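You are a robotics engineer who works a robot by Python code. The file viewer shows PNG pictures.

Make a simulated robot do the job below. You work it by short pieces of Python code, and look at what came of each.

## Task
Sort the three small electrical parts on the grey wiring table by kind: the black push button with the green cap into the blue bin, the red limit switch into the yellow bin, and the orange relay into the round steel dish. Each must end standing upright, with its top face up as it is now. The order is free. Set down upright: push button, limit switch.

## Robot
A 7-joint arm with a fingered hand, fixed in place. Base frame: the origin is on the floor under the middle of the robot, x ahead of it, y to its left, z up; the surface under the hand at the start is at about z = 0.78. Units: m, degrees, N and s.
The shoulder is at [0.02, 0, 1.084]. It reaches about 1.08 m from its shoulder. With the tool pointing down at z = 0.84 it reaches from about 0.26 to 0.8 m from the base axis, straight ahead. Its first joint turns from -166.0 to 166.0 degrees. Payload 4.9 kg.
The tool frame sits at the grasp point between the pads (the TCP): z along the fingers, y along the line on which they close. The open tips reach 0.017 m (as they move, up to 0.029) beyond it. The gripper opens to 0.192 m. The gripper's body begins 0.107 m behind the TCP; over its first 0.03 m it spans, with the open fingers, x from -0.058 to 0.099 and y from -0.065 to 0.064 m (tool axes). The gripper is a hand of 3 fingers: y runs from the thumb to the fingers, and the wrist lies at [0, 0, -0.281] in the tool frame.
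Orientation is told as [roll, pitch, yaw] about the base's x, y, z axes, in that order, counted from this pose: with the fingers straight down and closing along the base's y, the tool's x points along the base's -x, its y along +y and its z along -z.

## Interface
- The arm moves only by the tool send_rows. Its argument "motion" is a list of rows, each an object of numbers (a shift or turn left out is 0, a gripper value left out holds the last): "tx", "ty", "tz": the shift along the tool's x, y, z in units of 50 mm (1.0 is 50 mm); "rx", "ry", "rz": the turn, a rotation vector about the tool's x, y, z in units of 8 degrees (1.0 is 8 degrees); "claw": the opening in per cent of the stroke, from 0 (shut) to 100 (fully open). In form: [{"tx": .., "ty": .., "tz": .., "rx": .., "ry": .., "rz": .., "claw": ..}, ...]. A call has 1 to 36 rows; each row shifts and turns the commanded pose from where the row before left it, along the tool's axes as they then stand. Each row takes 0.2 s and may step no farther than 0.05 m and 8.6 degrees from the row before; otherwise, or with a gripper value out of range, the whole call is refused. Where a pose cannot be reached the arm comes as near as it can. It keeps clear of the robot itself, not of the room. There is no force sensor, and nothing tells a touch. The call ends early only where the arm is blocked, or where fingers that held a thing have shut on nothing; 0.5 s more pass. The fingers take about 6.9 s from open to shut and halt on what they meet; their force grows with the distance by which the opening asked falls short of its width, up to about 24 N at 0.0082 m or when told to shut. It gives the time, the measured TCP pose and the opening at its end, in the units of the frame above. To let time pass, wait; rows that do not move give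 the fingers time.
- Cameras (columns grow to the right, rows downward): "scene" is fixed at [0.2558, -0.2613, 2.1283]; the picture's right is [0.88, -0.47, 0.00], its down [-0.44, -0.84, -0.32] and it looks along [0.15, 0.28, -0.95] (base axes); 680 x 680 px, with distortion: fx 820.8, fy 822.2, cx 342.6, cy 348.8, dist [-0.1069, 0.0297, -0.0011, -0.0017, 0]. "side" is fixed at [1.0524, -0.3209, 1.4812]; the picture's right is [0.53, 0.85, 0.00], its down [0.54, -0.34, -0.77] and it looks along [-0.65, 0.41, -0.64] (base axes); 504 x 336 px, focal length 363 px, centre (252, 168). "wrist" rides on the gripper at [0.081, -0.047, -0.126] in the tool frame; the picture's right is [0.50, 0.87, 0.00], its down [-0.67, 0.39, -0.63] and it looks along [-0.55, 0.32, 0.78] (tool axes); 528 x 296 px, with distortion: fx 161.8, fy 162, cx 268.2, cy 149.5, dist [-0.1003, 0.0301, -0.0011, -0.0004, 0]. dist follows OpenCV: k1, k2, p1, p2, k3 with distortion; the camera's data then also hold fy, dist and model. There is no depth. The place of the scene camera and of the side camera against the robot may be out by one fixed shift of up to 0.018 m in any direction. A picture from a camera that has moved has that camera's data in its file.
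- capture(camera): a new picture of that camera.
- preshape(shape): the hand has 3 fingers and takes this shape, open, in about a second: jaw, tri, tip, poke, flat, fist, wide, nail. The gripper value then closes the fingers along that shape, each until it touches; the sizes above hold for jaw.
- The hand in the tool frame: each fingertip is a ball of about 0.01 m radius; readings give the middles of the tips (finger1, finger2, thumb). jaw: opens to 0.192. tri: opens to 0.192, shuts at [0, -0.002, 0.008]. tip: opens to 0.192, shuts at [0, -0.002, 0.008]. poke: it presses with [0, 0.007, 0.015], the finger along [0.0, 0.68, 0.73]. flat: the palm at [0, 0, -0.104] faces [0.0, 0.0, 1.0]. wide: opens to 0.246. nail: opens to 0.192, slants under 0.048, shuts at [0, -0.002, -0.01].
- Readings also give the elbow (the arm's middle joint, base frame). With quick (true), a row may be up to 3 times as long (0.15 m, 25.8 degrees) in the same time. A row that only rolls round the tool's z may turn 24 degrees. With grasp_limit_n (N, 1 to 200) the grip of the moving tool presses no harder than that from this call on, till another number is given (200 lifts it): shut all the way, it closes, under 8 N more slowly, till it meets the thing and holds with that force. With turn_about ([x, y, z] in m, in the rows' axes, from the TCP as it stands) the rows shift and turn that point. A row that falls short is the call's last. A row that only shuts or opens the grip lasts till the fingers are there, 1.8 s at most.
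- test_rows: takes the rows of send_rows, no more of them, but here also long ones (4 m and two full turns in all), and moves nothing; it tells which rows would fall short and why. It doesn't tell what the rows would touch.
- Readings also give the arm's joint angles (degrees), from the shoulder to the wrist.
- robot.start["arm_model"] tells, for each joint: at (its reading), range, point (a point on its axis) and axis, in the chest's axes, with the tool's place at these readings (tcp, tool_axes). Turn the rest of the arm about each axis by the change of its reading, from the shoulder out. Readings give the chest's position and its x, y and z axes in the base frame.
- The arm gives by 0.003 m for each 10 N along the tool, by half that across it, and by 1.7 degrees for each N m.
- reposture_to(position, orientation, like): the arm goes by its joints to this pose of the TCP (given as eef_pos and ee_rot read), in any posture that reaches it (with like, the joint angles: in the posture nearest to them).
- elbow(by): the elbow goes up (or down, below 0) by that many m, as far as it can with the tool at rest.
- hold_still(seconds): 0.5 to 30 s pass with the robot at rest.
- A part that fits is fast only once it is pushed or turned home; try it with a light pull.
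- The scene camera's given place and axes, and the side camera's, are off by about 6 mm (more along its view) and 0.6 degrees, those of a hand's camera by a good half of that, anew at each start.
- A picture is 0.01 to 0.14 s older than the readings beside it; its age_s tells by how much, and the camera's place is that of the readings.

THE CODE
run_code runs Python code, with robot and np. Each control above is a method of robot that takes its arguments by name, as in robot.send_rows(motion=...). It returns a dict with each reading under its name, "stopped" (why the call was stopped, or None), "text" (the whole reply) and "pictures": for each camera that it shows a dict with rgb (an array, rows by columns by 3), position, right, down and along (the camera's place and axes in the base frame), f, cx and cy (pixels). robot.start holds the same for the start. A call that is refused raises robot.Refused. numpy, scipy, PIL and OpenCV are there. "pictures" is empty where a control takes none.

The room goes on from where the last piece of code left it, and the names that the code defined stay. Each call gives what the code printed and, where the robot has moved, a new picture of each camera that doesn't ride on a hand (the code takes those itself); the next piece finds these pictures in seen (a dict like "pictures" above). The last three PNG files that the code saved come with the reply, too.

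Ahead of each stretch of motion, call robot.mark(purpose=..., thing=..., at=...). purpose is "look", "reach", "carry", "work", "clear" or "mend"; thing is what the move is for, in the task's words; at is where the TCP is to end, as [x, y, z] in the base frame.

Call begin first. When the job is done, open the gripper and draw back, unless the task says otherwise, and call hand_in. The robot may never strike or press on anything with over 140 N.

Request:
begin()

```text
The code runs in /workdir/runs/start0.
time_s: 0.0
eef_pos: [0.4854, 0.2597, 1.0353]
ee_rot: [0.0, 0.0, 0.0]
opening: 0.1919
shape: jaw
fingertips: [[0.0912, 0.0535, 0.0074], [-0.0903, 0.0529, 0.0082], [0.0004, -0.1061, 0.0081]]
joint angles: [-36.5, 6.7, 12.6, 90.3, 0.0, 70.4, -53.5]
elbow: [0.1131, 0.0733, 1.4219]
chest position: [0.0002, 0.0002, 1.0839]
chest axes: [[1.0, 0.0, 0.0], [0.0, 1.0, -0.0001], [0.0, 0.0001, 1.0]]
at 0 s; pictures: scene, side
```

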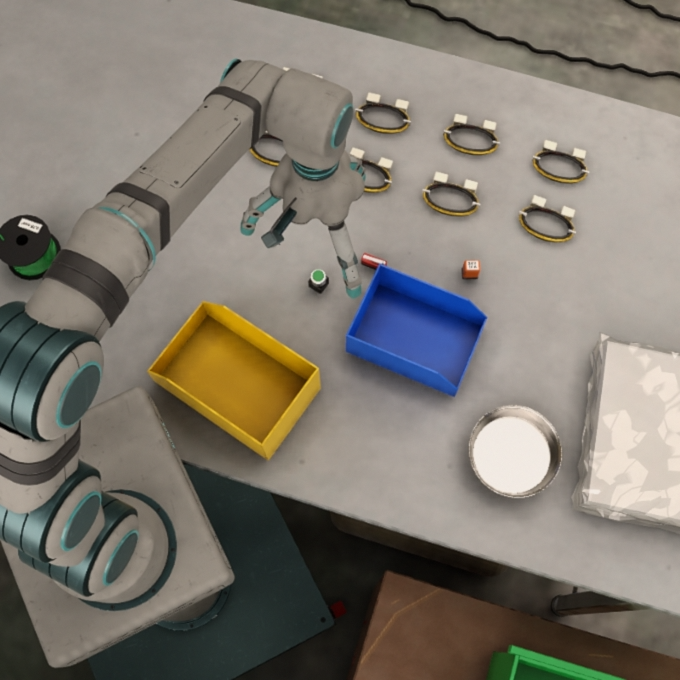

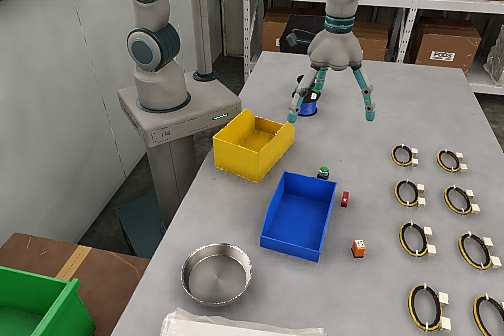

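```python
import numpy as np, cv2
from PIL import Image
s=robot.start
print({k:v for k,v in s.items() if k not in('pictures',)})
P={}
for c in ['scene','side','wrist']:
    r=robot.capture(camera=c)
    p=r['pictures'][c]; P[c]=p
    print(c,{k:v for k,v in p.items() if k!='rgb'})
def crop(p,box,sc,name):
    im=Image.fromarray(p['rgb'] if isinstance(p,dict) else p).crop(box)
    im=im.resize((int(im.width*sc),int(im.height*sc)),Image.BICUBIC); im.save(name)
crop(P['scene'],(290,230,510,410),5,'a.png')
crop(P['side'],(250,150,390,280),8,'b.png')
crop(P['wrist'],(0,0,528,296),2.5,'c.png')
```

```text
{'stopped': None, 'text': 'time_s: 0.0\neef_pos: [0.4854, 0.2597, 1.0353]\nee_rot: [0.0, 0.0, 0.0]\nopening: 0.1919\nshape: jaw\nfingertips: [[0.0912, 0.0535, 0.0074], [-0.0903, 0.0529, 0.0082], [0.0004, -0.1061, 0.0081]]\njoint angles: [-36.5, 6.7, 12.6, 90.3, 0.0, 70.4, -53.5]\nelbow: [0.1131, 0.0733, 1.4219]\nchest position: [0.0002, 0.0002, 1.0839]\nchest axes: [[1.0, 0.0, 0.0], [0.0, 1.0, -0.0001], [0.0, 0.0001, 1.0]]', 'time_s': 0.0, 'eef_pos': [0.4854, 0.2597, 1.0353], 'ee_rot': [0.0, 0.0, 0.0], 'opening': 0.1919, 'shape': 'jaw', 'fingertips': [[0.0912, 0.0535, 0.0074], [-0.0903, 0.0529, 0.0082], [0.0004, -0.1061, 0.0081]], 'joint angles': [-36.5, 6.7, 12.6, 90.3, 0.0, 70.4, -53.5], 'elbow': [0.1131, 0.0733, 1.4219], 'chest position': [0.0002, 0.0002, 1.0839], 'chest axes': [[1.0, 0.0, 0.0], [0.0, 1.0, -0.0001], [0.0, 0.0001, 1.0]], 'arm_model': {'at': [-36.54, 6.72, 12.6, 90.28, -0.01, 70.39, -53.46], 'range': [[-164.0, 164.0], [-84.0, 118.0], [-26.0, 95.0], [2.0, 147.0], [-164.0, 164.0], [-115.0, 115.0], [-172.0, 172.0]], 'point': [[0.02, -0.0001, -0.1732], [0.0199, -0.0001, 0.0002], [0.037, 0.0125, 0.1799], [0.1151, 0.0704, 0.3374], [0.2278, 0.1539, 0.3295], [0.4852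, 0.2598, 0.2335], [0.4852, 0.2598, 0.1635]], 'axis': [[0.0, 0.0001, -1.0], [-0.5954, 0.8035, 0.0], [-0.5954, 0.8035, 0.0], [-0.5954, 0.8035, 0.0], [0.7569, 0.5609, -0.3354], [-0.5954, 0.8034, -0.0001], [0.0002, 0.0, -1.0]], 'slides': [False, False, False, False, False, False, False], 'tcp': [0.4853, 0.2598, -0.0477], 'tool_axes': [[-1.0, 0.0, -0.0002], [0.0, 1.0, 0.0], [0.0002, 0.0, -1.0]]}}
scene {'position': array([ 0.2558, -0.2613,  2.1283]), 'right': array([ 0.8839, -0.4677,  0.    ]), 'down': array([-0.4427, -0.8367, -0.3224]), 'along': array([ 0.1508,  0.285 , -0.9466]), 'f': 820.8, 'cx': 342.6, 'cy': 348.8, 'fy': 822.2, 'dist': array([-0.1069,  0.0297, -0.0011, -0.0017,  0.    ]), 'model': 'radial', 'age_s': 0.108}
side {'position': array([ 1.0524, -0.3209,  1.4812]), 'right': array([0.5315, 0.847 , 0.    ]), 'down': array([ 0.5425, -0.3404, -0.768 ]), 'along': array([-0.6505,  0.4082, -0.6405]), 'f': 362.8, 'cx': 252.0, 'cy': 168.0, 'age_s': 0.109}
wrist {'position': array([0.4038, 0.213 , 1.1604]), 'right': array([-0.5006,  0.8657, -0.0013]), 'down': array([0.6709, 0.3889, 0.6315]), 'along': array([ 0.5471,  0.3152, -0.7754]), 'f': 161.8, 'cx': 268.2, 'cy': 149.5, 'fy': 162.0, 'dist': array([-0.1003,  0.0301, -0.0011, -0.0004,  0.    ]), 'model': 'radial', 'age_s': 0.103}
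at 0 s; pictures: a.png, b.png, c.png
```

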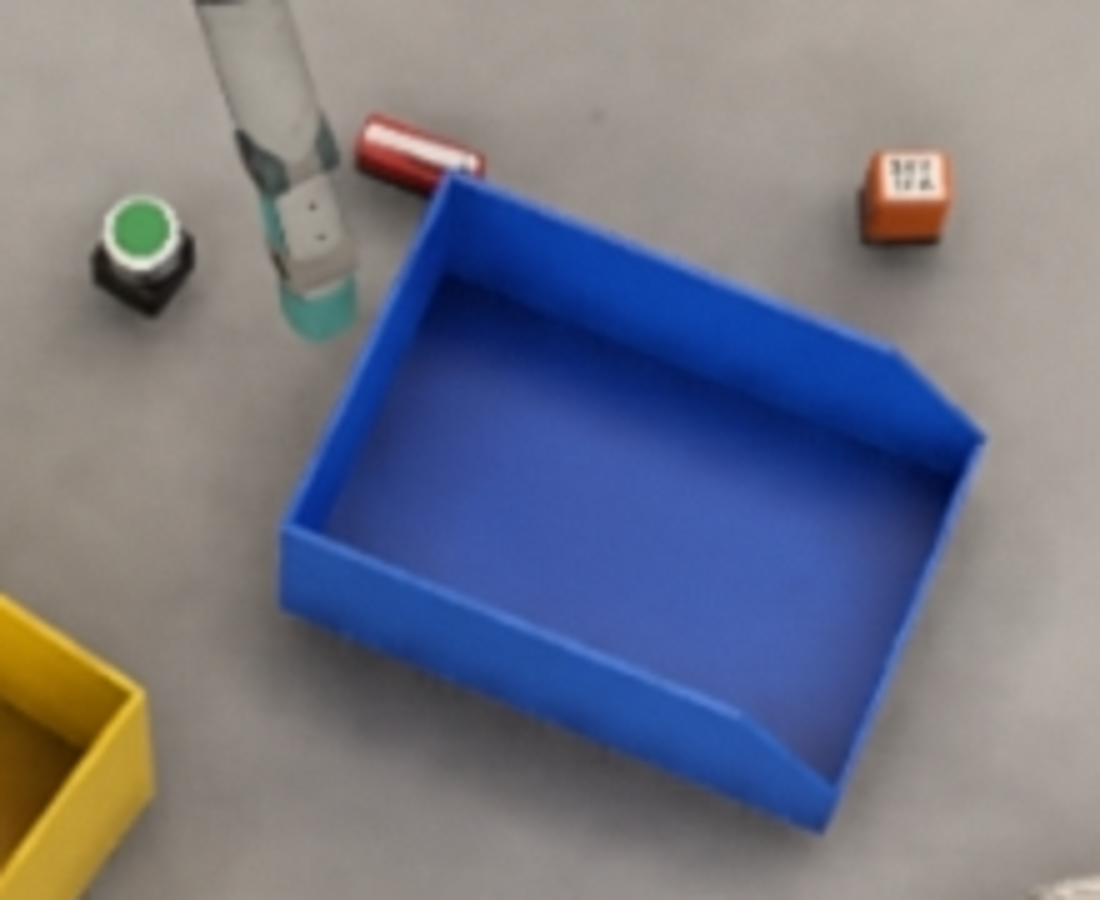

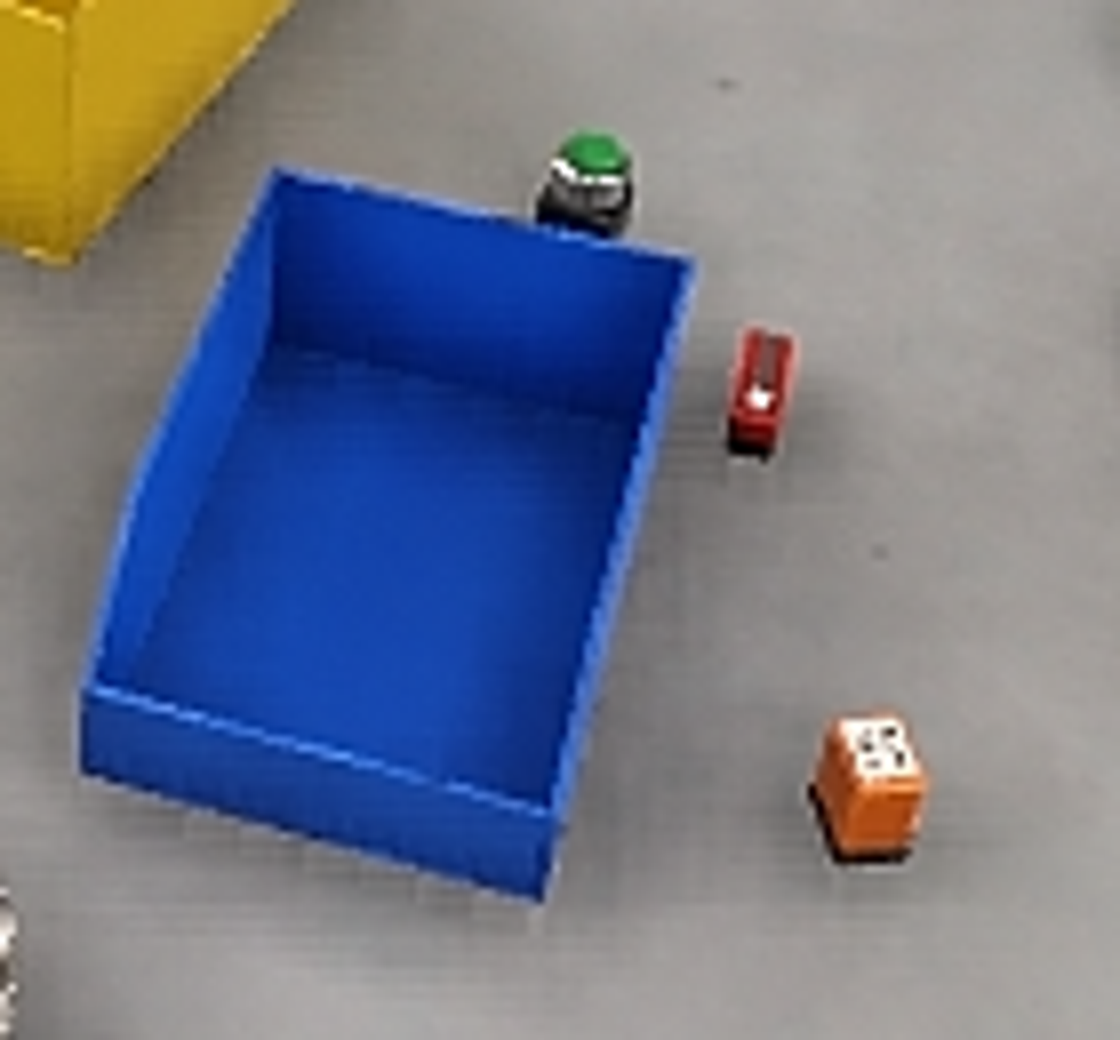

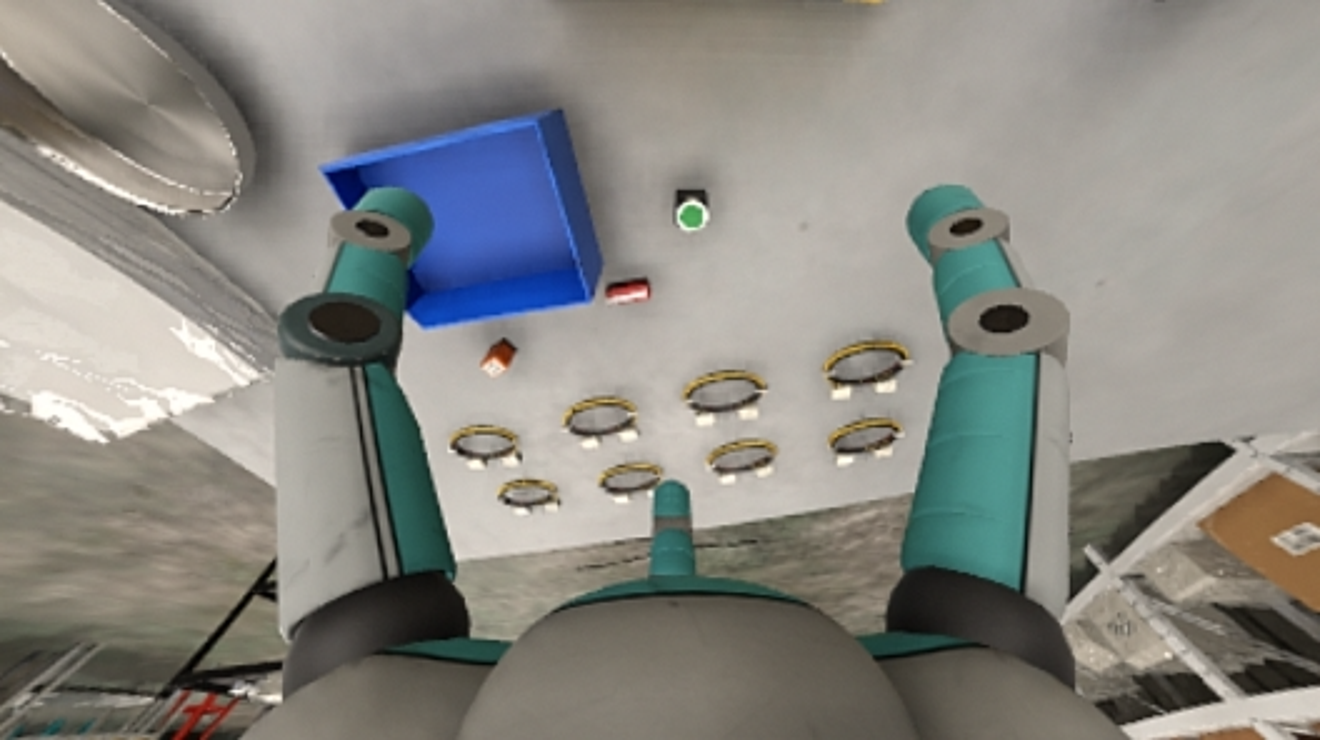

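```python
def KD(p):
    K=np.array([[p['f'],0,p['cx']],[0,p.get('fy',p['f']),p['cy']],[0,0,1.]])
    D=np.array(p.get('dist',np.zeros(5)),float)
    return K,D
def Rm(p): return np.array([p['right'],p['down'],p['along']],float)
def ray(p,uv):
    K,D=KD(p)
    x=cv2.undistortPointsIter(np.array([[uv]],float),K,D,None,None,(3,100,1e-9))[0,0]
    d=Rm(p).T@np.array([x[0],x[1],1.]); return np.array(p['position'],float),d/np.linalg.norm(d)
def onz(p,uv,z):
    o,d=ray(p,uv); return o+d*(z-o[2])/d[2]
def proj(p,X):
    K,D=KD(p); X=np.atleast_2d(np.array(X,float))
    c=(X-np.array(p['position']))@Rm(p).T
    return cv2.projectPoints(c,np.zeros(3),np.zeros(3),K,D)[0][:,0]
def tri(obs):
    A=np.zeros((3,3));b=np.zeros(3);rs=[]
    for p,uv in obs:
        o,d=ray(p,uv);M=np.eye(3)-np.outer(d,d);A+=M;b+=M@o;rs.append((o,M))
    X=np.linalg.solve(A,b)
    return X,[round(float(np.linalg.norm(M@(X-o))),4) for o,M in rs]
np.set_printoptions(precision=4,suppress=True)
sc=lambda x,y:(290+x/5-.5,230+y/5-.5)
sd=lambda x,y:(250+x/8-.5,150+y/8-.5)
wr=lambda x,y:(x/2.5-.5,y/2.5-.5)
S,D_,W=P['scene'],P['side'],P['wrist']
pts={'btn top':[sc(142,229),sd(594,151),wr(691,215)],
'relay top':[sc(913,175),sd(878,745),wr(493,367)],
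'blue far top (x+,y+)':[sc(450,172),sd(694,261),wr(603,266)],
'blue top (x-,y+)':[sc(284,528),sd(275,170),wr(560,110)],
'blue low (x-,y-)':[sc(836,795),sd(86,688),wr(321,168)],
'switch top':[sc(422,148),sd(767,367),wr(628,294)],
}
for k,v in pts.items():
    print(k,'all',tri(list(zip([S,D_,W],v))),'\n   S+D',tri([(S,v[0]),(D_,v[1])]),'S+W',tri([(S,v[0]),(W,v[2])]),'D+W',tri([(D_,v[1]),(W,v[2])]))
print('blue low x+',tri([(S,sc(985,437)),(D_,sd(558,818))]))
print('blue bot x-y-',tri([(S,sc(824,833)),(D_,sd(83,771))]))
crop(S,(130,280,350,480),5,'a.png')
crop(D_,(195,85,335,205),8,'b.png')
crop(S,(220,170,400,320),6,'c.png')
```

```text
btn top all (array([0.4888, 0.2765, 0.8162]), [0.0033, 0.0015, 0.0038]) 
   S+D (array([0.4897, 0.2727, 0.8189]), [0.0005, 0.0005]) S+W (array([0.4961, 0.2863, 0.7847]), [0.0005, 0.0005]) D+W (array([0.4876, 0.2785, 0.8157]), [0.0022, 0.0022])
relay top all (array([0.7372, 0.1709, 0.8145]), [0.0057, 0.0034, 0.0059]) 
   S+D (array([0.7372, 0.164 , 0.8223]), [0.0007, 0.0007]) S+W (array([0.7469, 0.1731, 0.8012]), [0.0034, 0.0034]) D+W (array([0.7346, 0.1742, 0.8144]), [0.0034, 0.0034])
blue far top (x+,y+) all (array([0.5734, 0.2351, 0.8414]), [0.0155, 0.0065, 0.016]) 
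   S+D (array([0.5842, 0.2257, 0.8609]), [0.0007, 0.0007]) S+W (array([0.5912, 0.2435, 0.7912]), [0.0123, 0.0123]) D+W (array([0.5633, 0.2402, 0.8362]), [0.0077, 0.0077])
blue top (x-,y+) all (array([0.4689, 0.1512, 0.8444]), [0.0111, 0.0056, 0.0098]) 
   S+D (array([0.4749, 0.1401, 0.8589]), [0.0011, 0.0011]) S+W (array([0.4775, 0.1544, 0.8082]), [0.0057, 0.0057]) D+W (array([0.4624, 0.1568, 0.8425]), [0.0042, 0.0042])
blue low (x-,y-) all (array([ 0.6004, -0.0117,  0.8149]), [0.0048, 0.0043, 0.0064]) 
   S+D (array([ 0.5995, -0.0161,  0.8214]), [0.0018, 0.0018]) S+W (array([ 0.6065, -0.0133,  0.8033]), [0.0029, 0.0029]) D+W (array([ 0.5994, -0.0085,  0.8161]), [0.0046, 0.0046])
switch top all (array([0.5926, 0.266 , 0.7985]), [0.0051, 0.002, 0.0047]) 
   S+D (array([0.5944, 0.26  , 0.8047]), [0.0006, 0.0006]) S+W (array([0.6035, 0.2735, 0.7721]), [0.0015, 0.0015]) D+W (array([0.5902, 0.2689, 0.7977]), [0.0019, 0.0019])
blue low x+ (array([0.7088, 0.0689, 0.8232]), [0.0016, 0.0016])
blue bot x-y- (array([ 0.5994, -0.0176,  0.7835]), [0.0029, 0.0029])
at 0 s; pictures: a.png, b.png, c.png
```

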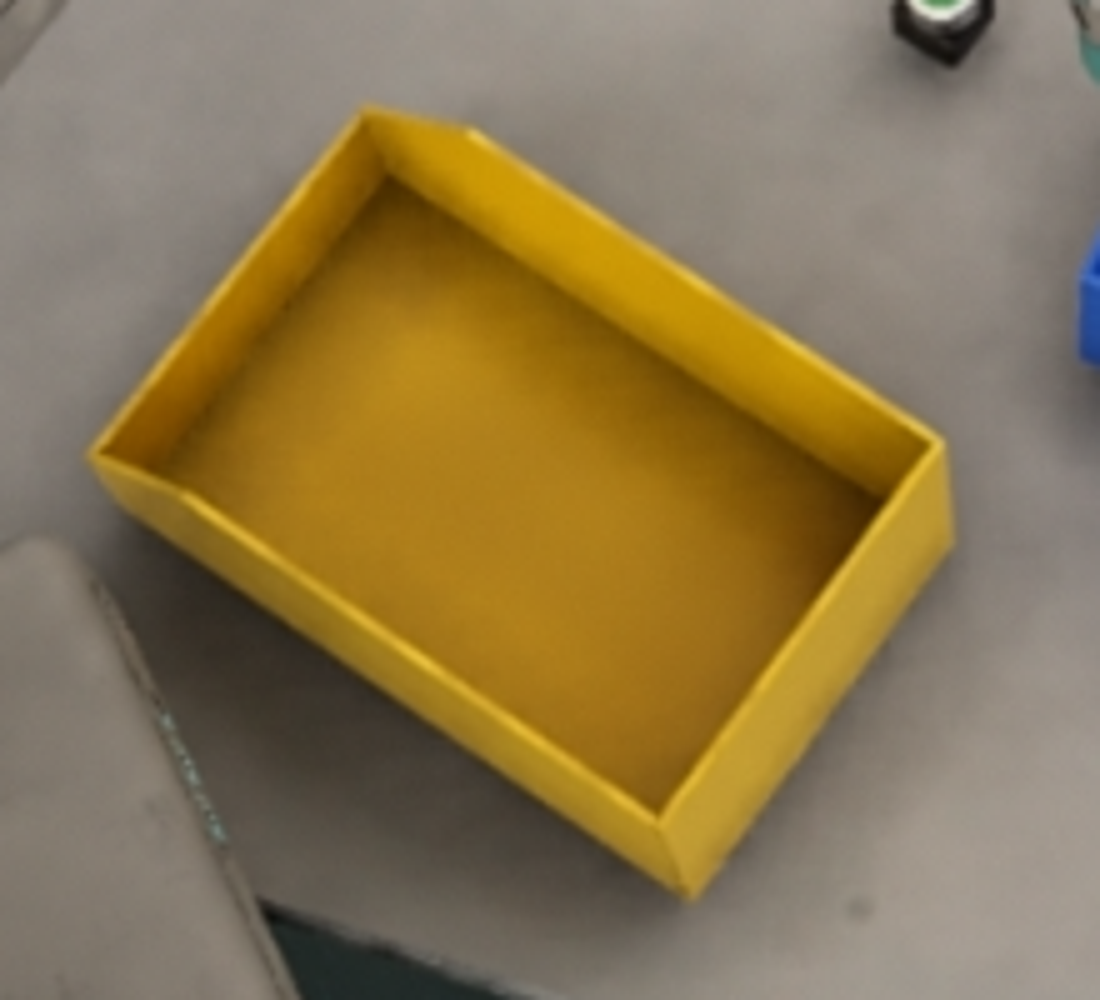

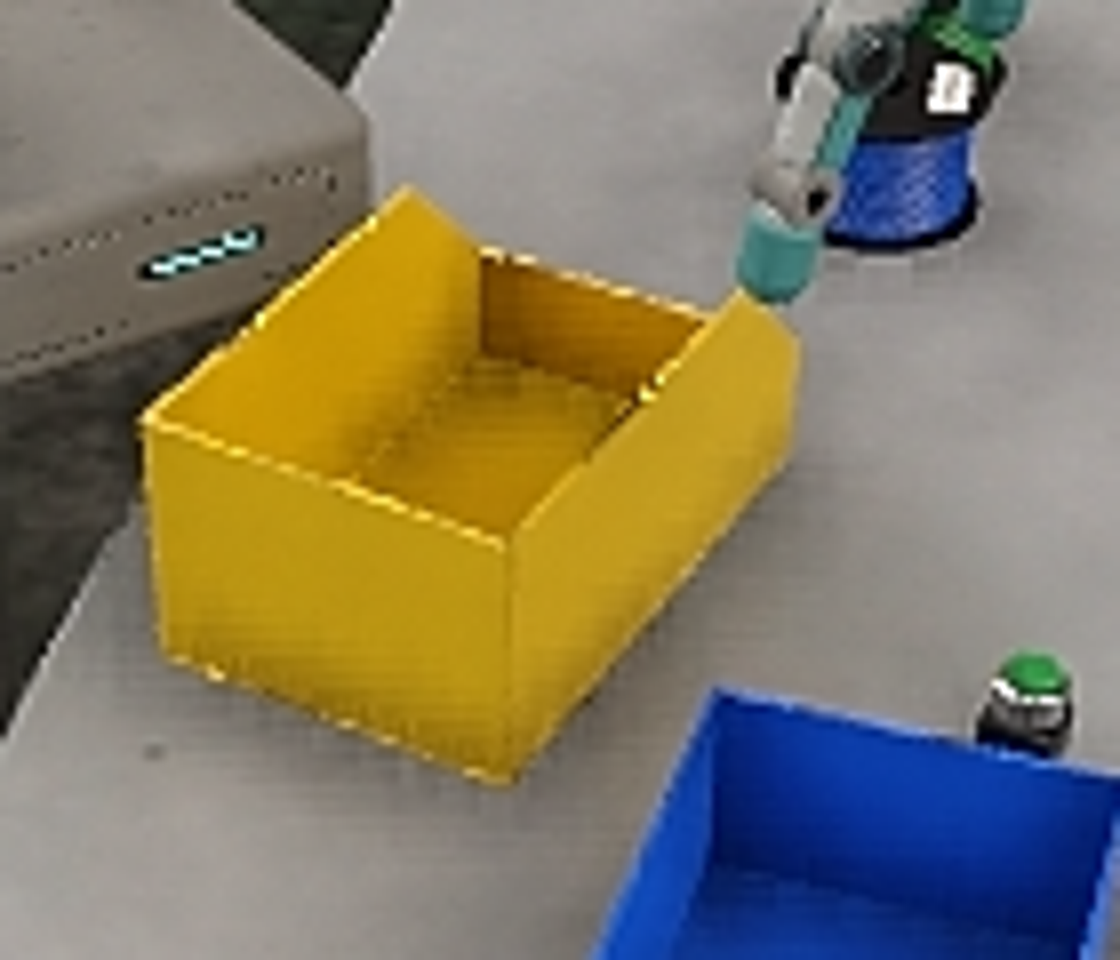

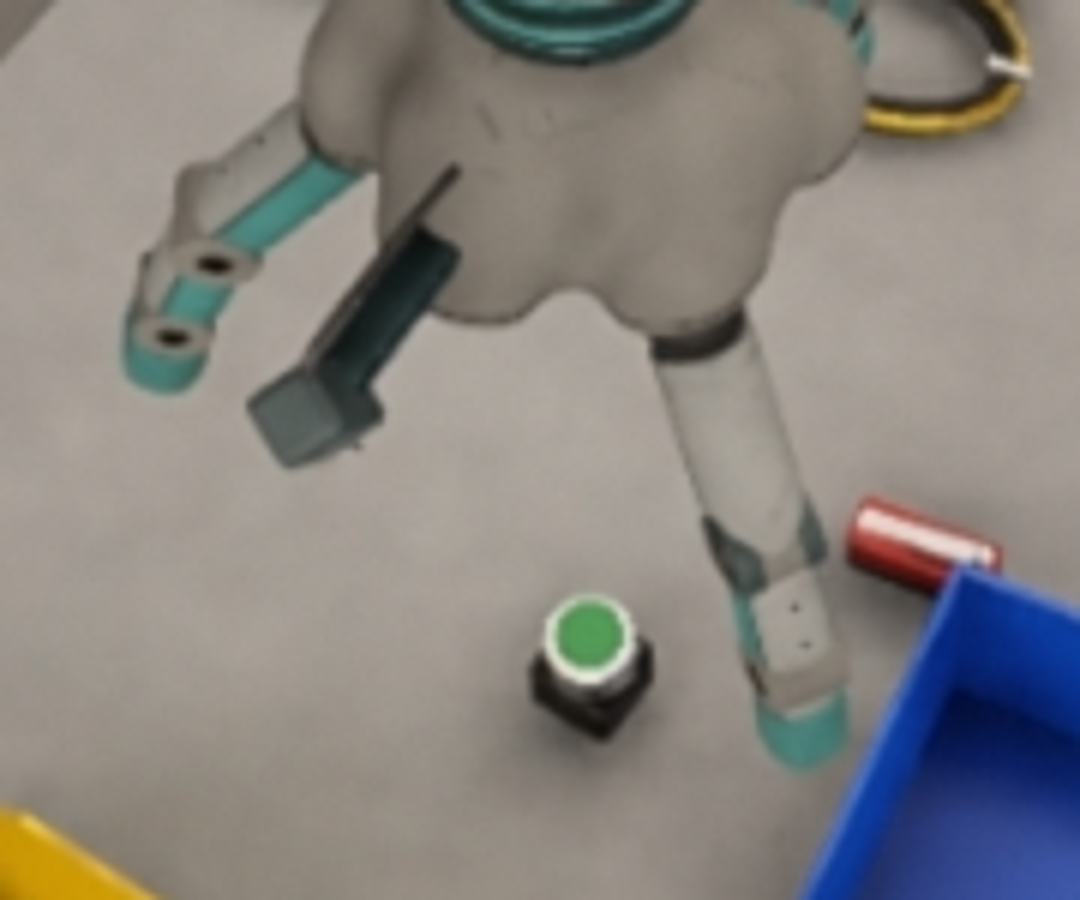

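```python
from scipy.spatial.transform import Rotation as Rot
R0=np.diag([-1.,1,-1])
def toolR(rot): return Rot.from_euler('xyz',rot,degrees=True).as_matrix()@R0
def tips(r): return np.array(r['eef_pos'])+np.array(r['fingertips'])@toolR(r['ee_rot']).T
def view(p,box,sc,name,pts=(),lines=(),circ=None):
    im=Image.fromarray(p['rgb']).crop(box)
    im=np.array(im.resize((int(im.width*sc),int(im.height*sc)),Image.BICUBIC))
    f=lambda uv:(int(round((uv[0]+.5-box[0])*sc)),int(round((uv[1]+.5-box[1])*sc)))
    for X in pts:
        uv=proj(p,X)[0]; cv2.drawMarker(im,f(uv),(255,0,255),cv2.MARKER_CROSS,12,1)
        if circ:
            d=(np.array(X)-p['position'])@p['along']; cv2.circle(im,f(uv),int(circ*p['f']/d*sc),(255,0,255),1)
    for a,b in lines:
        q=proj(p,np.linspace(a,b,8))
        for i in range(7): cv2.line(im,f(q[i]),f(q[i+1]),(0,255,255),1)
    Image.fromarray(im).save(name)
T=tips(s);print(T)
view(S,(220,170,400,320),6,'a.png',T,circ=.01)
view(D_,(270,60,400,140),8,'b.png',T,circ=.01)
view(W,(0,0,528,296),2.5,'c.png',T,circ=.01)
a=lambda x,y:(130+x/5-.5,280+y/5-.5); b=lambda x,y:(195+x/8-.5,85+y/8-.5)
for k,(u,v) in {'Y top near-left':(a(660,820),b(143,416)),'Y top right':(a(942,440),b(510,543)),'Y bot right':(a(953,545),b(514,783)),'Y bot left':(a(692,901),b(166,655)),
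 'Y low left':(a(90,458),b(482,250)),'Y low right':(a(365,108),b(800,340)),'Y kink l':(a(186,497),b(408,186)),'Y kink r':(a(473,130),b(742,287))}.items():
    print(k,tri([(S,u),(D_,v)]))
```

```text
[[0.3942 0.3132 1.0279]
 [0.5757 0.3126 1.0271]
 [0.485  0.1536 1.0272]]
Y top near-left (array([0.2713, 0.0352, 0.8881]), [0.0007, 0.0007])
Y top right (array([0.4046, 0.1039, 0.8892]), [0.0014, 0.0014])
Y bot right (array([0.4047, 0.1038, 0.7795]), [0.0043, 0.0043])
Y bot left (array([0.2706, 0.0344, 0.7765]), [0.0029, 0.0029])
Y low left (array([0.1576, 0.2497, 0.8267]), [0.0017, 0.0017])
Y low right (array([0.2915, 0.3174, 0.8325]), [0.001, 0.001])
Y kink l (array([0.1839, 0.1988, 0.8872]), [0.0007, 0.0007])
Y kink r (array([0.3173, 0.2669, 0.8892]), [0.0006, 0.0006])
at 0 s; pictures: a.png, b.png, c.png
```

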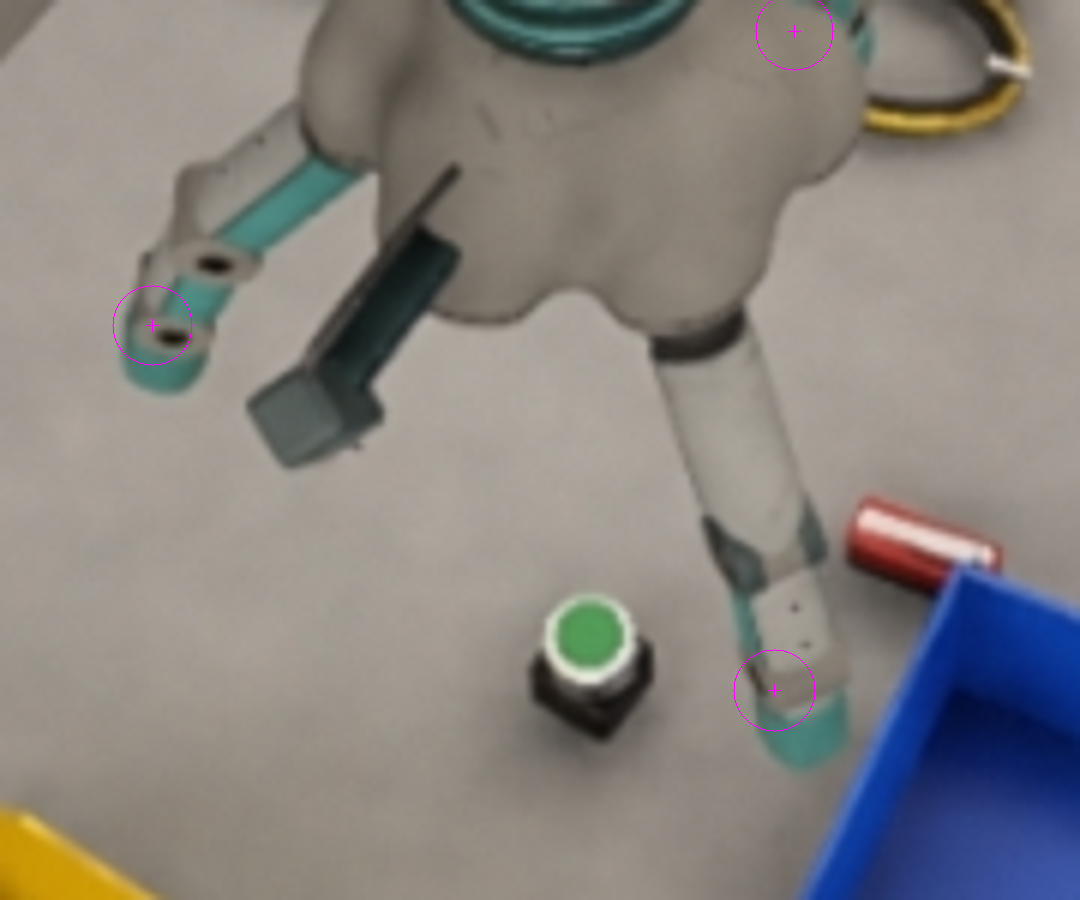

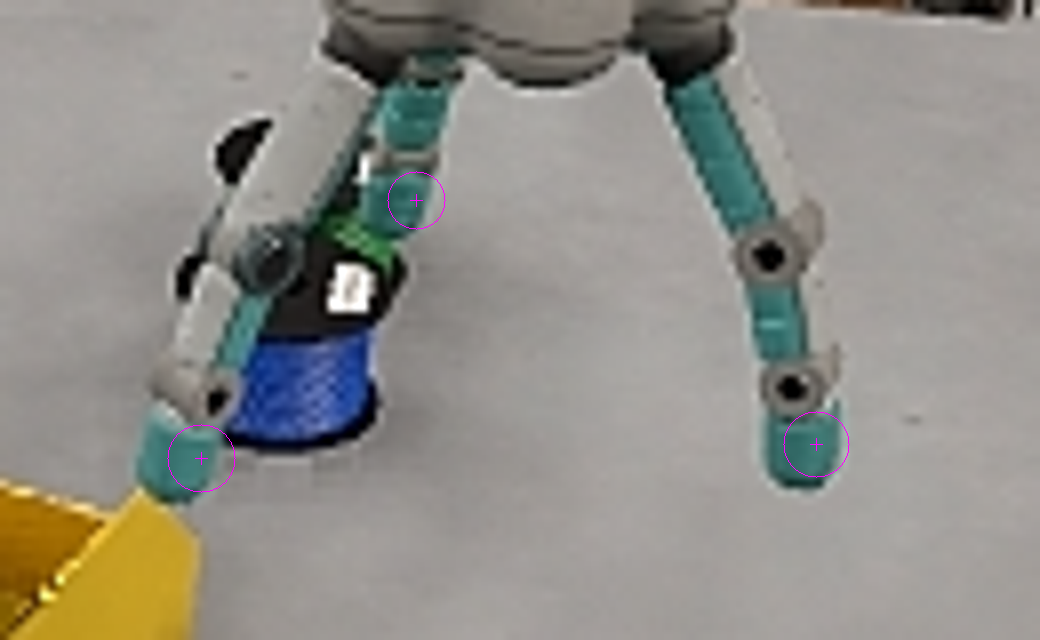

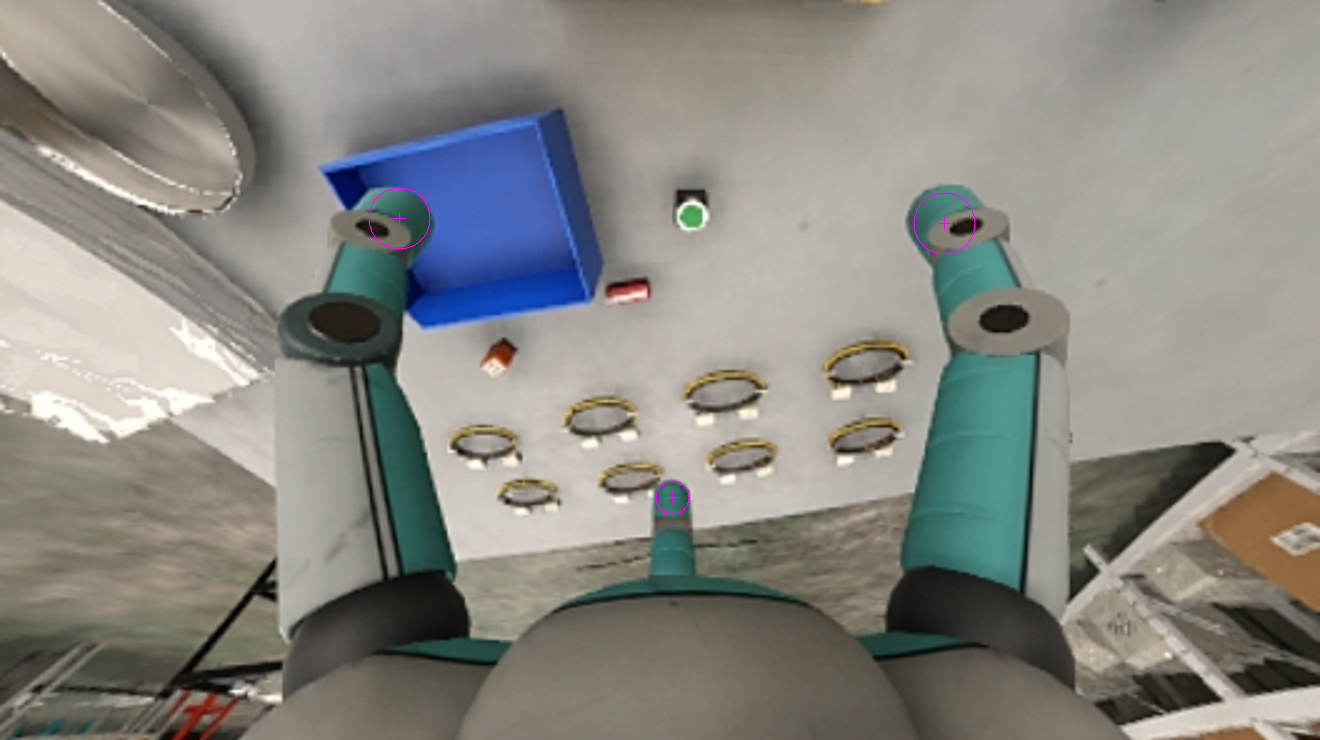

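```python
cmd={'p':np.array(s['eef_pos'],float),'R':toolR(s['ee_rot']),'c':100.}
LOG=[]
def mkrows(poses):
    p,R=cmd['p'].copy(),cmd['R'].copy();rows=[]
    for q,Rq,c in poses:
        t=R.T@(q-p)/0.05; rv=np.degrees(Rot.from_matrix(R.T@Rq).as_rotvec())/8
        row=dict(tx=t[0],ty=t[1],tz=t[2],rx=rv[0],ry=rv[1],rz=rv[2])
        if c is not None: row['claw']=c
        rows.append({k:float(round(v,5)) for k,v in row.items()}); p,R=q,Rq
    return rows
def ease(u): return 0.5-0.5*np.cos(np.pi*u)
def line(p1,rot1,n,c1=None):
    p0,Ra=cmd['p'],cmd['R'];Rb=toolR(rot1);rv=Rot.from_matrix(Ra.T@Rb).as_rotvec();out=[]
    for i in range(1,n+1):
        u=ease(i/n)
        out.append((p0+(np.array(p1)-p0)*u,Ra@Rot.from_rotvec(rv*u).as_matrix(),None if c1 is None else cmd['c']+(c1-cmd['c'])*i/n))
    return out
def go(poses,**kw):
    r=robot.send_rows(motion=mkrows(poses),**kw)
    cmd['p'],cmd['R']=np.array(poses[-1][0]),poses[-1][1]
    cs=[c for _,_,c in poses if c is not None]
    if cs: cmd['c']=cs[-1]
    print(r['text'].split('chest')[0],'stopped:',r['stopped'],'| cmd',cmd['p'])
    return r
def snap(tag):
    o={'tag':tag}
    for c in ['scene','side','wrist']:
        r=robot.capture(camera=c); o[c]=r['pictures'][c]
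    o['r']={k:v for k,v in r.items() if k!='pictures'}
    LOG.append(o); return o
LOG.append(dict(tag='start',r={k:v for k,v in s.items() if k!='pictures'},**P))
robot.mark(purpose='reach',thing='black push button with the green cap',at=[0.490,0.281,0.817])
r=go(line([0.490,0.281,0.875],[0,0,0],25,30))
o=snap('above button'); print(o['r'].keys())
T=tips(r)
view(o['scene'],(230,170,410,320),6,'a.png',T,circ=.01)
view(o['side'],(270,90,400,220),8,'b.png',T,circ=.01)
view(o['wrist'],(130,20,400,250),4,'c.png',T,circ=.01)
```

```text
time_s: 6.0
eef_pos: [0.4905, 0.2791, 0.875]
ee_rot: [0.0, 0.0, 0.0]
opening: 0.0572
shape: jaw
fingertips: [[0.0327, 0.0181, 0.007], [-0.0319, 0.0178, 0.0069], [-0.0002, -0.0376, 0.0079]]
joint angles: [-38.0, 15.3, 20.4, 91.9, 0.0, 52.4, -52.0]
elbow: [0.1663, 0.114, 1.3844]
joints allow a turn about the tool's z of: [220.0, -120.0]
 stopped: None | cmd [0.49  0.281 0.875]
dict_keys(['stopped', 'text', 'taken'])
at 6 s; pictures: scene, side, a.png, b.png, c.png
```

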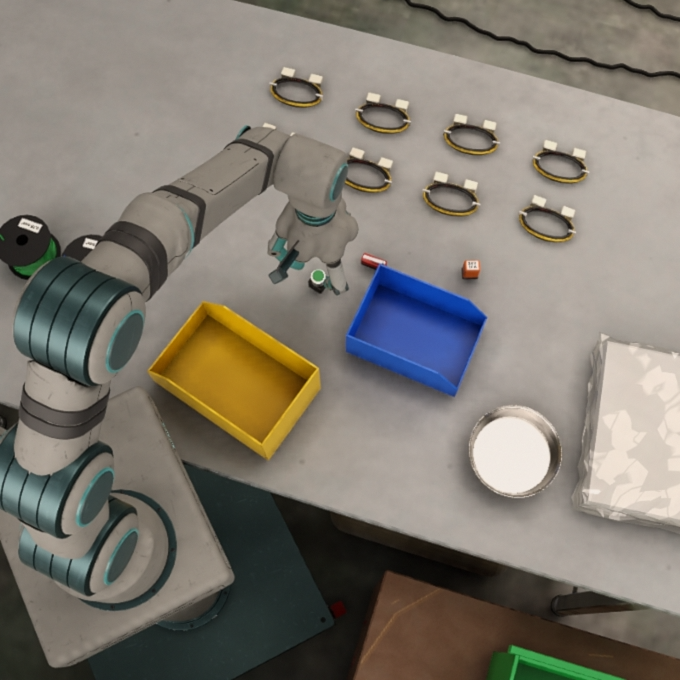

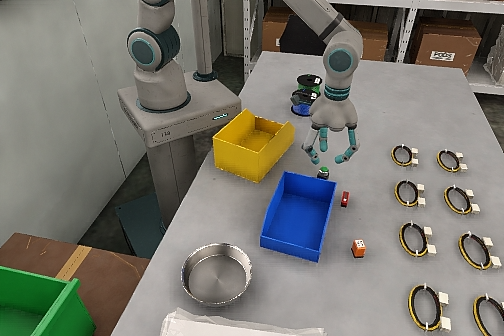

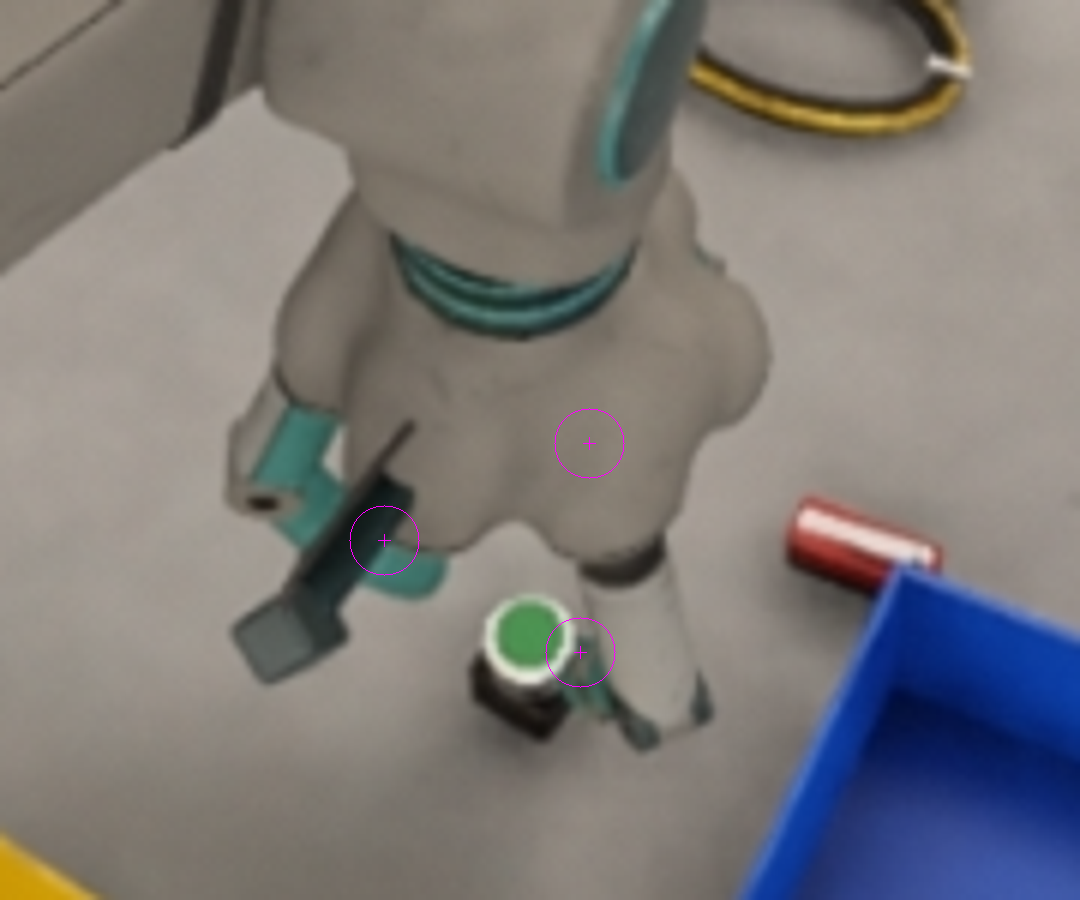

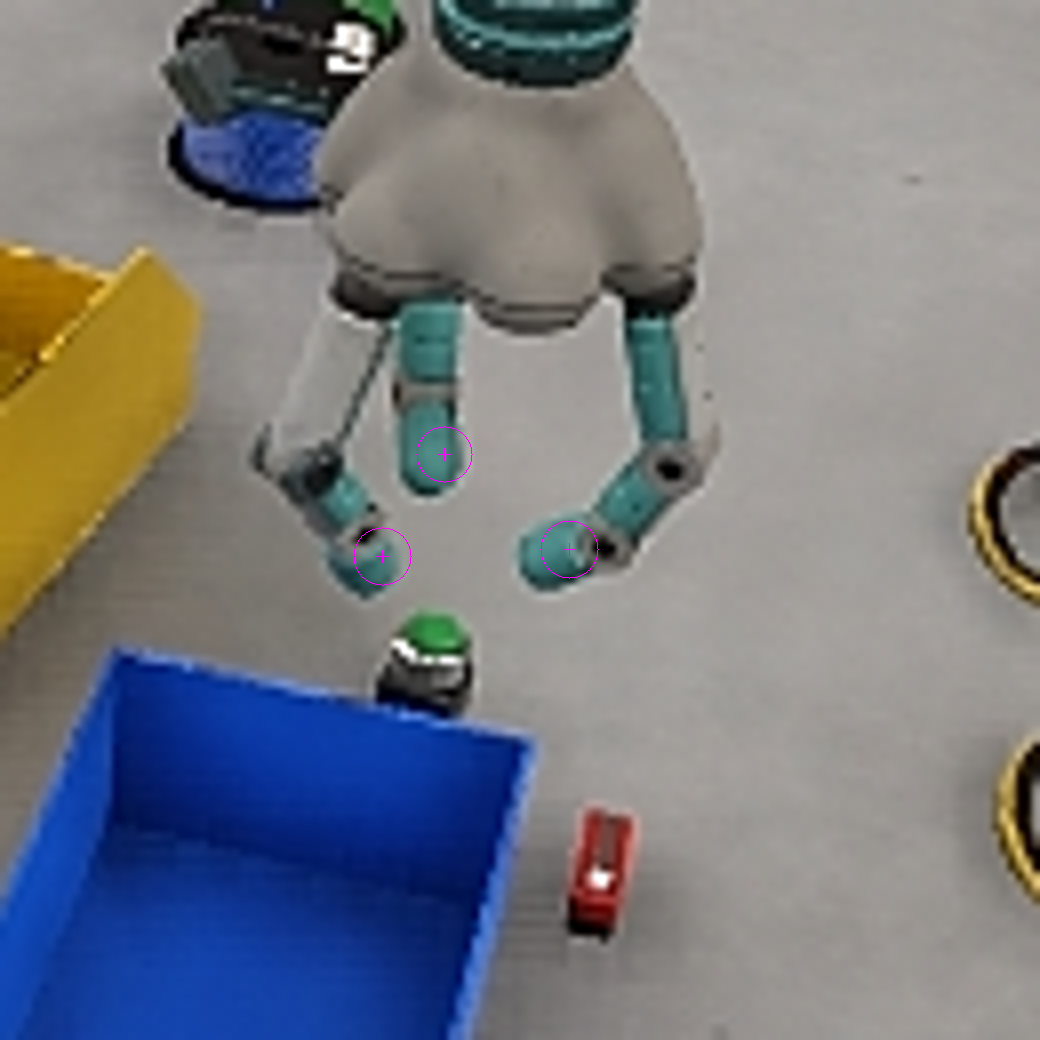

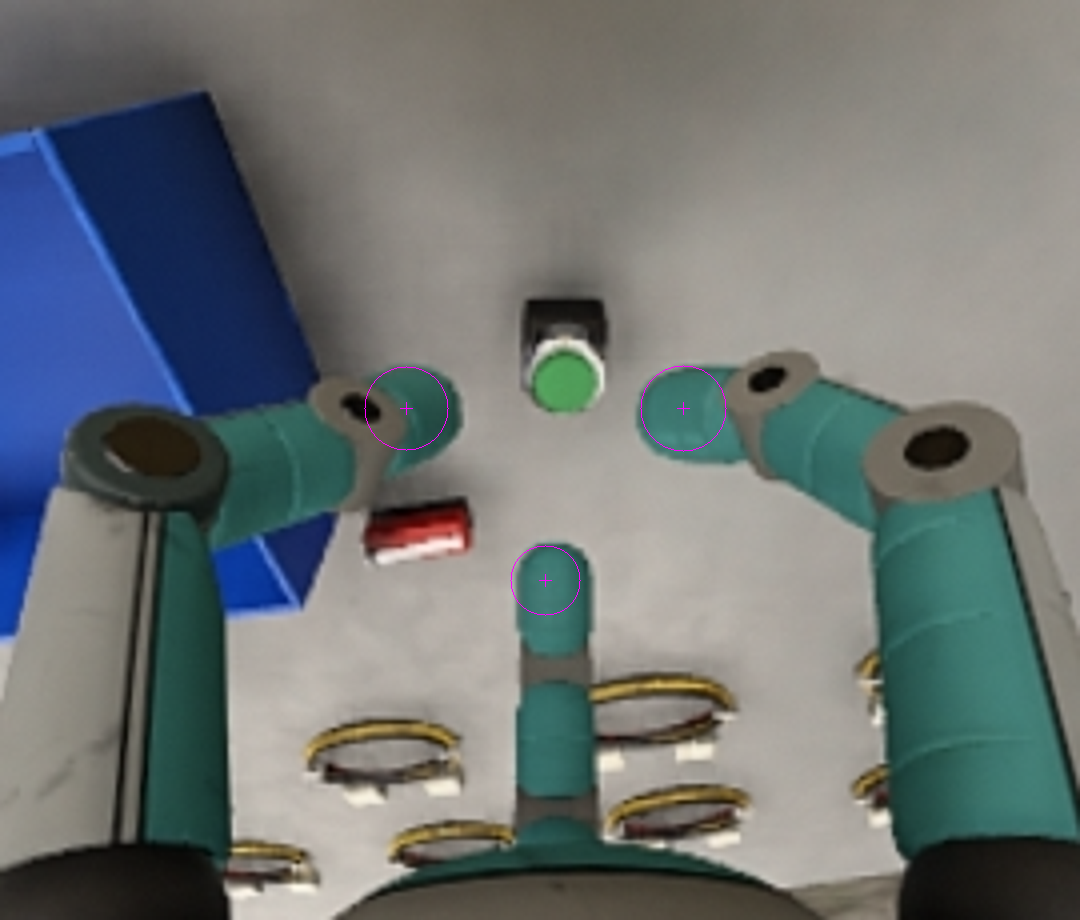

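```python
LOG[-1]['r']={k:v for k,v in r.items() if k!='pictures'}
def snap(tag,r):
    o={'tag':tag}
    for c in ['scene','side','wrist']:
        o[c]=robot.capture(camera=c)['pictures'][c]
    o['r']={k:v for k,v in r.items() if k!='pictures'}
    LOG.append(o); return o
def onplane_tool(o,cam,uv,ang,off,shift=np.zeros(3)):
    R=toolR(o['r']['ee_rot']);p=np.array(o['r']['eef_pos'])
    a,d=ray(o[cam],uv);a=R.T@(a+shift-p);d=R.T@d
    e=np.array([np.cos(np.radians(ang)),np.sin(np.radians(ang)),0]);n=np.array([-e[1],e[0],0])
    n*=np.sign(a@n)
    X=a+d*(off-a@n)/(d@n);return np.array([X@e,X[2]])
w1=lambda x,y:(130+x/4-.5,20+y/4-.5)
d1=lambda x,y:(270+x/8-.5,90+y/8-.5); d0=lambda x,y:(270+x/8-.5,60+y/8-.5)
for off in [.010,.012]:
    print(off)
    print('open f1',[onplane_tool(LOG[0],'wrist',wr(*u),30,off) for u in [(1003,319),(965,226)]])
    print('open th',[onplane_tool(LOG[0],'wrist',wr(*u),270,off) for u in [(345,321),(372,229)]])
    print('open f2',[onplane_tool(LOG[0],'side',d0(*u),150,off,np.array([0,.007,0])) for u in [(690,70),(769,256),(791,388),(815,205),(835,350)]])
    print('30 f1',[onplane_tool(LOG[1],'wrist',w1(*u),30,off) for u in [(937,447),(767,378)]])
    print('30 th',[onplane_tool(LOG[1],'wrist',w1(*u),270,off) for u in [(152,448),(360,405)]])
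    print('30 f2',[onplane_tool(LOG[1],'side',d1(*u),150,off,np.array([0,.007,0])) for u in [(650,310),(670,468),(603,550),(718,440)]])
print('btn',tri([(LOG[0]['wrist'],wr(691,215)),(LOG[1]['wrist'],w1(565,381))]))
print('blue x+y+',tri([(LOG[0]['wrist'],wr(592,303)),(LOG[1]['wrist'],w1(300,608))]))
print('blue x-y+',tri([(LOG[0]['wrist'],wr(534,116)),(LOG[1]['wrist'],w1(38,130))]))
print('blue x-y+ bot',tri([(LOG[0]['wrist'],wr(560,110)),(LOG[1]['wrist'],w1(208,91))]))
view(LOG[1]['wrist'],(240,80,300,135),16,'a.png')
view(LOG[1]['wrist'],(200,130,260,180),16,'b.png')
view(LOG[0]['wrist'],(180,30,300,160),8,'c.png')
```

```text
0.01
open f1 [array([ 0.0873, -0.055 ]), array([ 0.1007, -0.0162])]
open th [array([ 0.0858, -0.055 ]), array([ 0.1004, -0.0189])]
open f2 [array([ 0.054 , -0.1043]), array([ 0.0855, -0.0557]), array([ 0.0996, -0.0171]), array([ 0.0946, -0.0735]), array([ 0.109, -0.032])]
30 f1 [array([ 0.0722, -0.0487]), array([ 0.056 , -0.0118])]
30 th [array([ 0.0711, -0.0484]), array([ 0.0471, -0.0147])]
30 f2 [array([ 0.0532, -0.1034]), array([ 0.0696, -0.0479]), array([ 0.0541, -0.0086]), array([ 0.0822, -0.0633])]
0.012
open f1 [array([ 0.0862, -0.057 ]), array([ 0.0992, -0.0193])]
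open th [array([ 0.0847, -0.057 ]), array([ 0.0989, -0.0219])]
open f2 [array([ 0.0543, -0.1052]), array([ 0.0858, -0.0567]), array([ 0.0999, -0.0182]), array([ 0.0949, -0.0745]), array([ 0.1093, -0.0331])]
30 f1 [array([ 0.0715, -0.0509]), array([ 0.0558, -0.015 ])]
30 th [array([ 0.0704, -0.0505]), array([ 0.047 , -0.0178])]
30 f2 [array([ 0.0535, -0.1047]), array([ 0.0699, -0.0493]), array([ 0.0545, -0.0101]), array([ 0.0825, -0.0647])]
btn (array([0.4875, 0.2815, 0.819 ]), [0.0018, 0.0018])
blue x+y+ (array([0.5838, 0.2386, 0.8568]), [0.0004, 0.0004])
blue x-y+ (array([0.4759, 0.1479, 0.8514]), [0.0009, 0.0009])
blue x-y+ bot (array([0.48  , 0.1461, 0.7608]), [0.0009, 0.0009])
at 6 s; pictures: a.png, b.png, c.png
```

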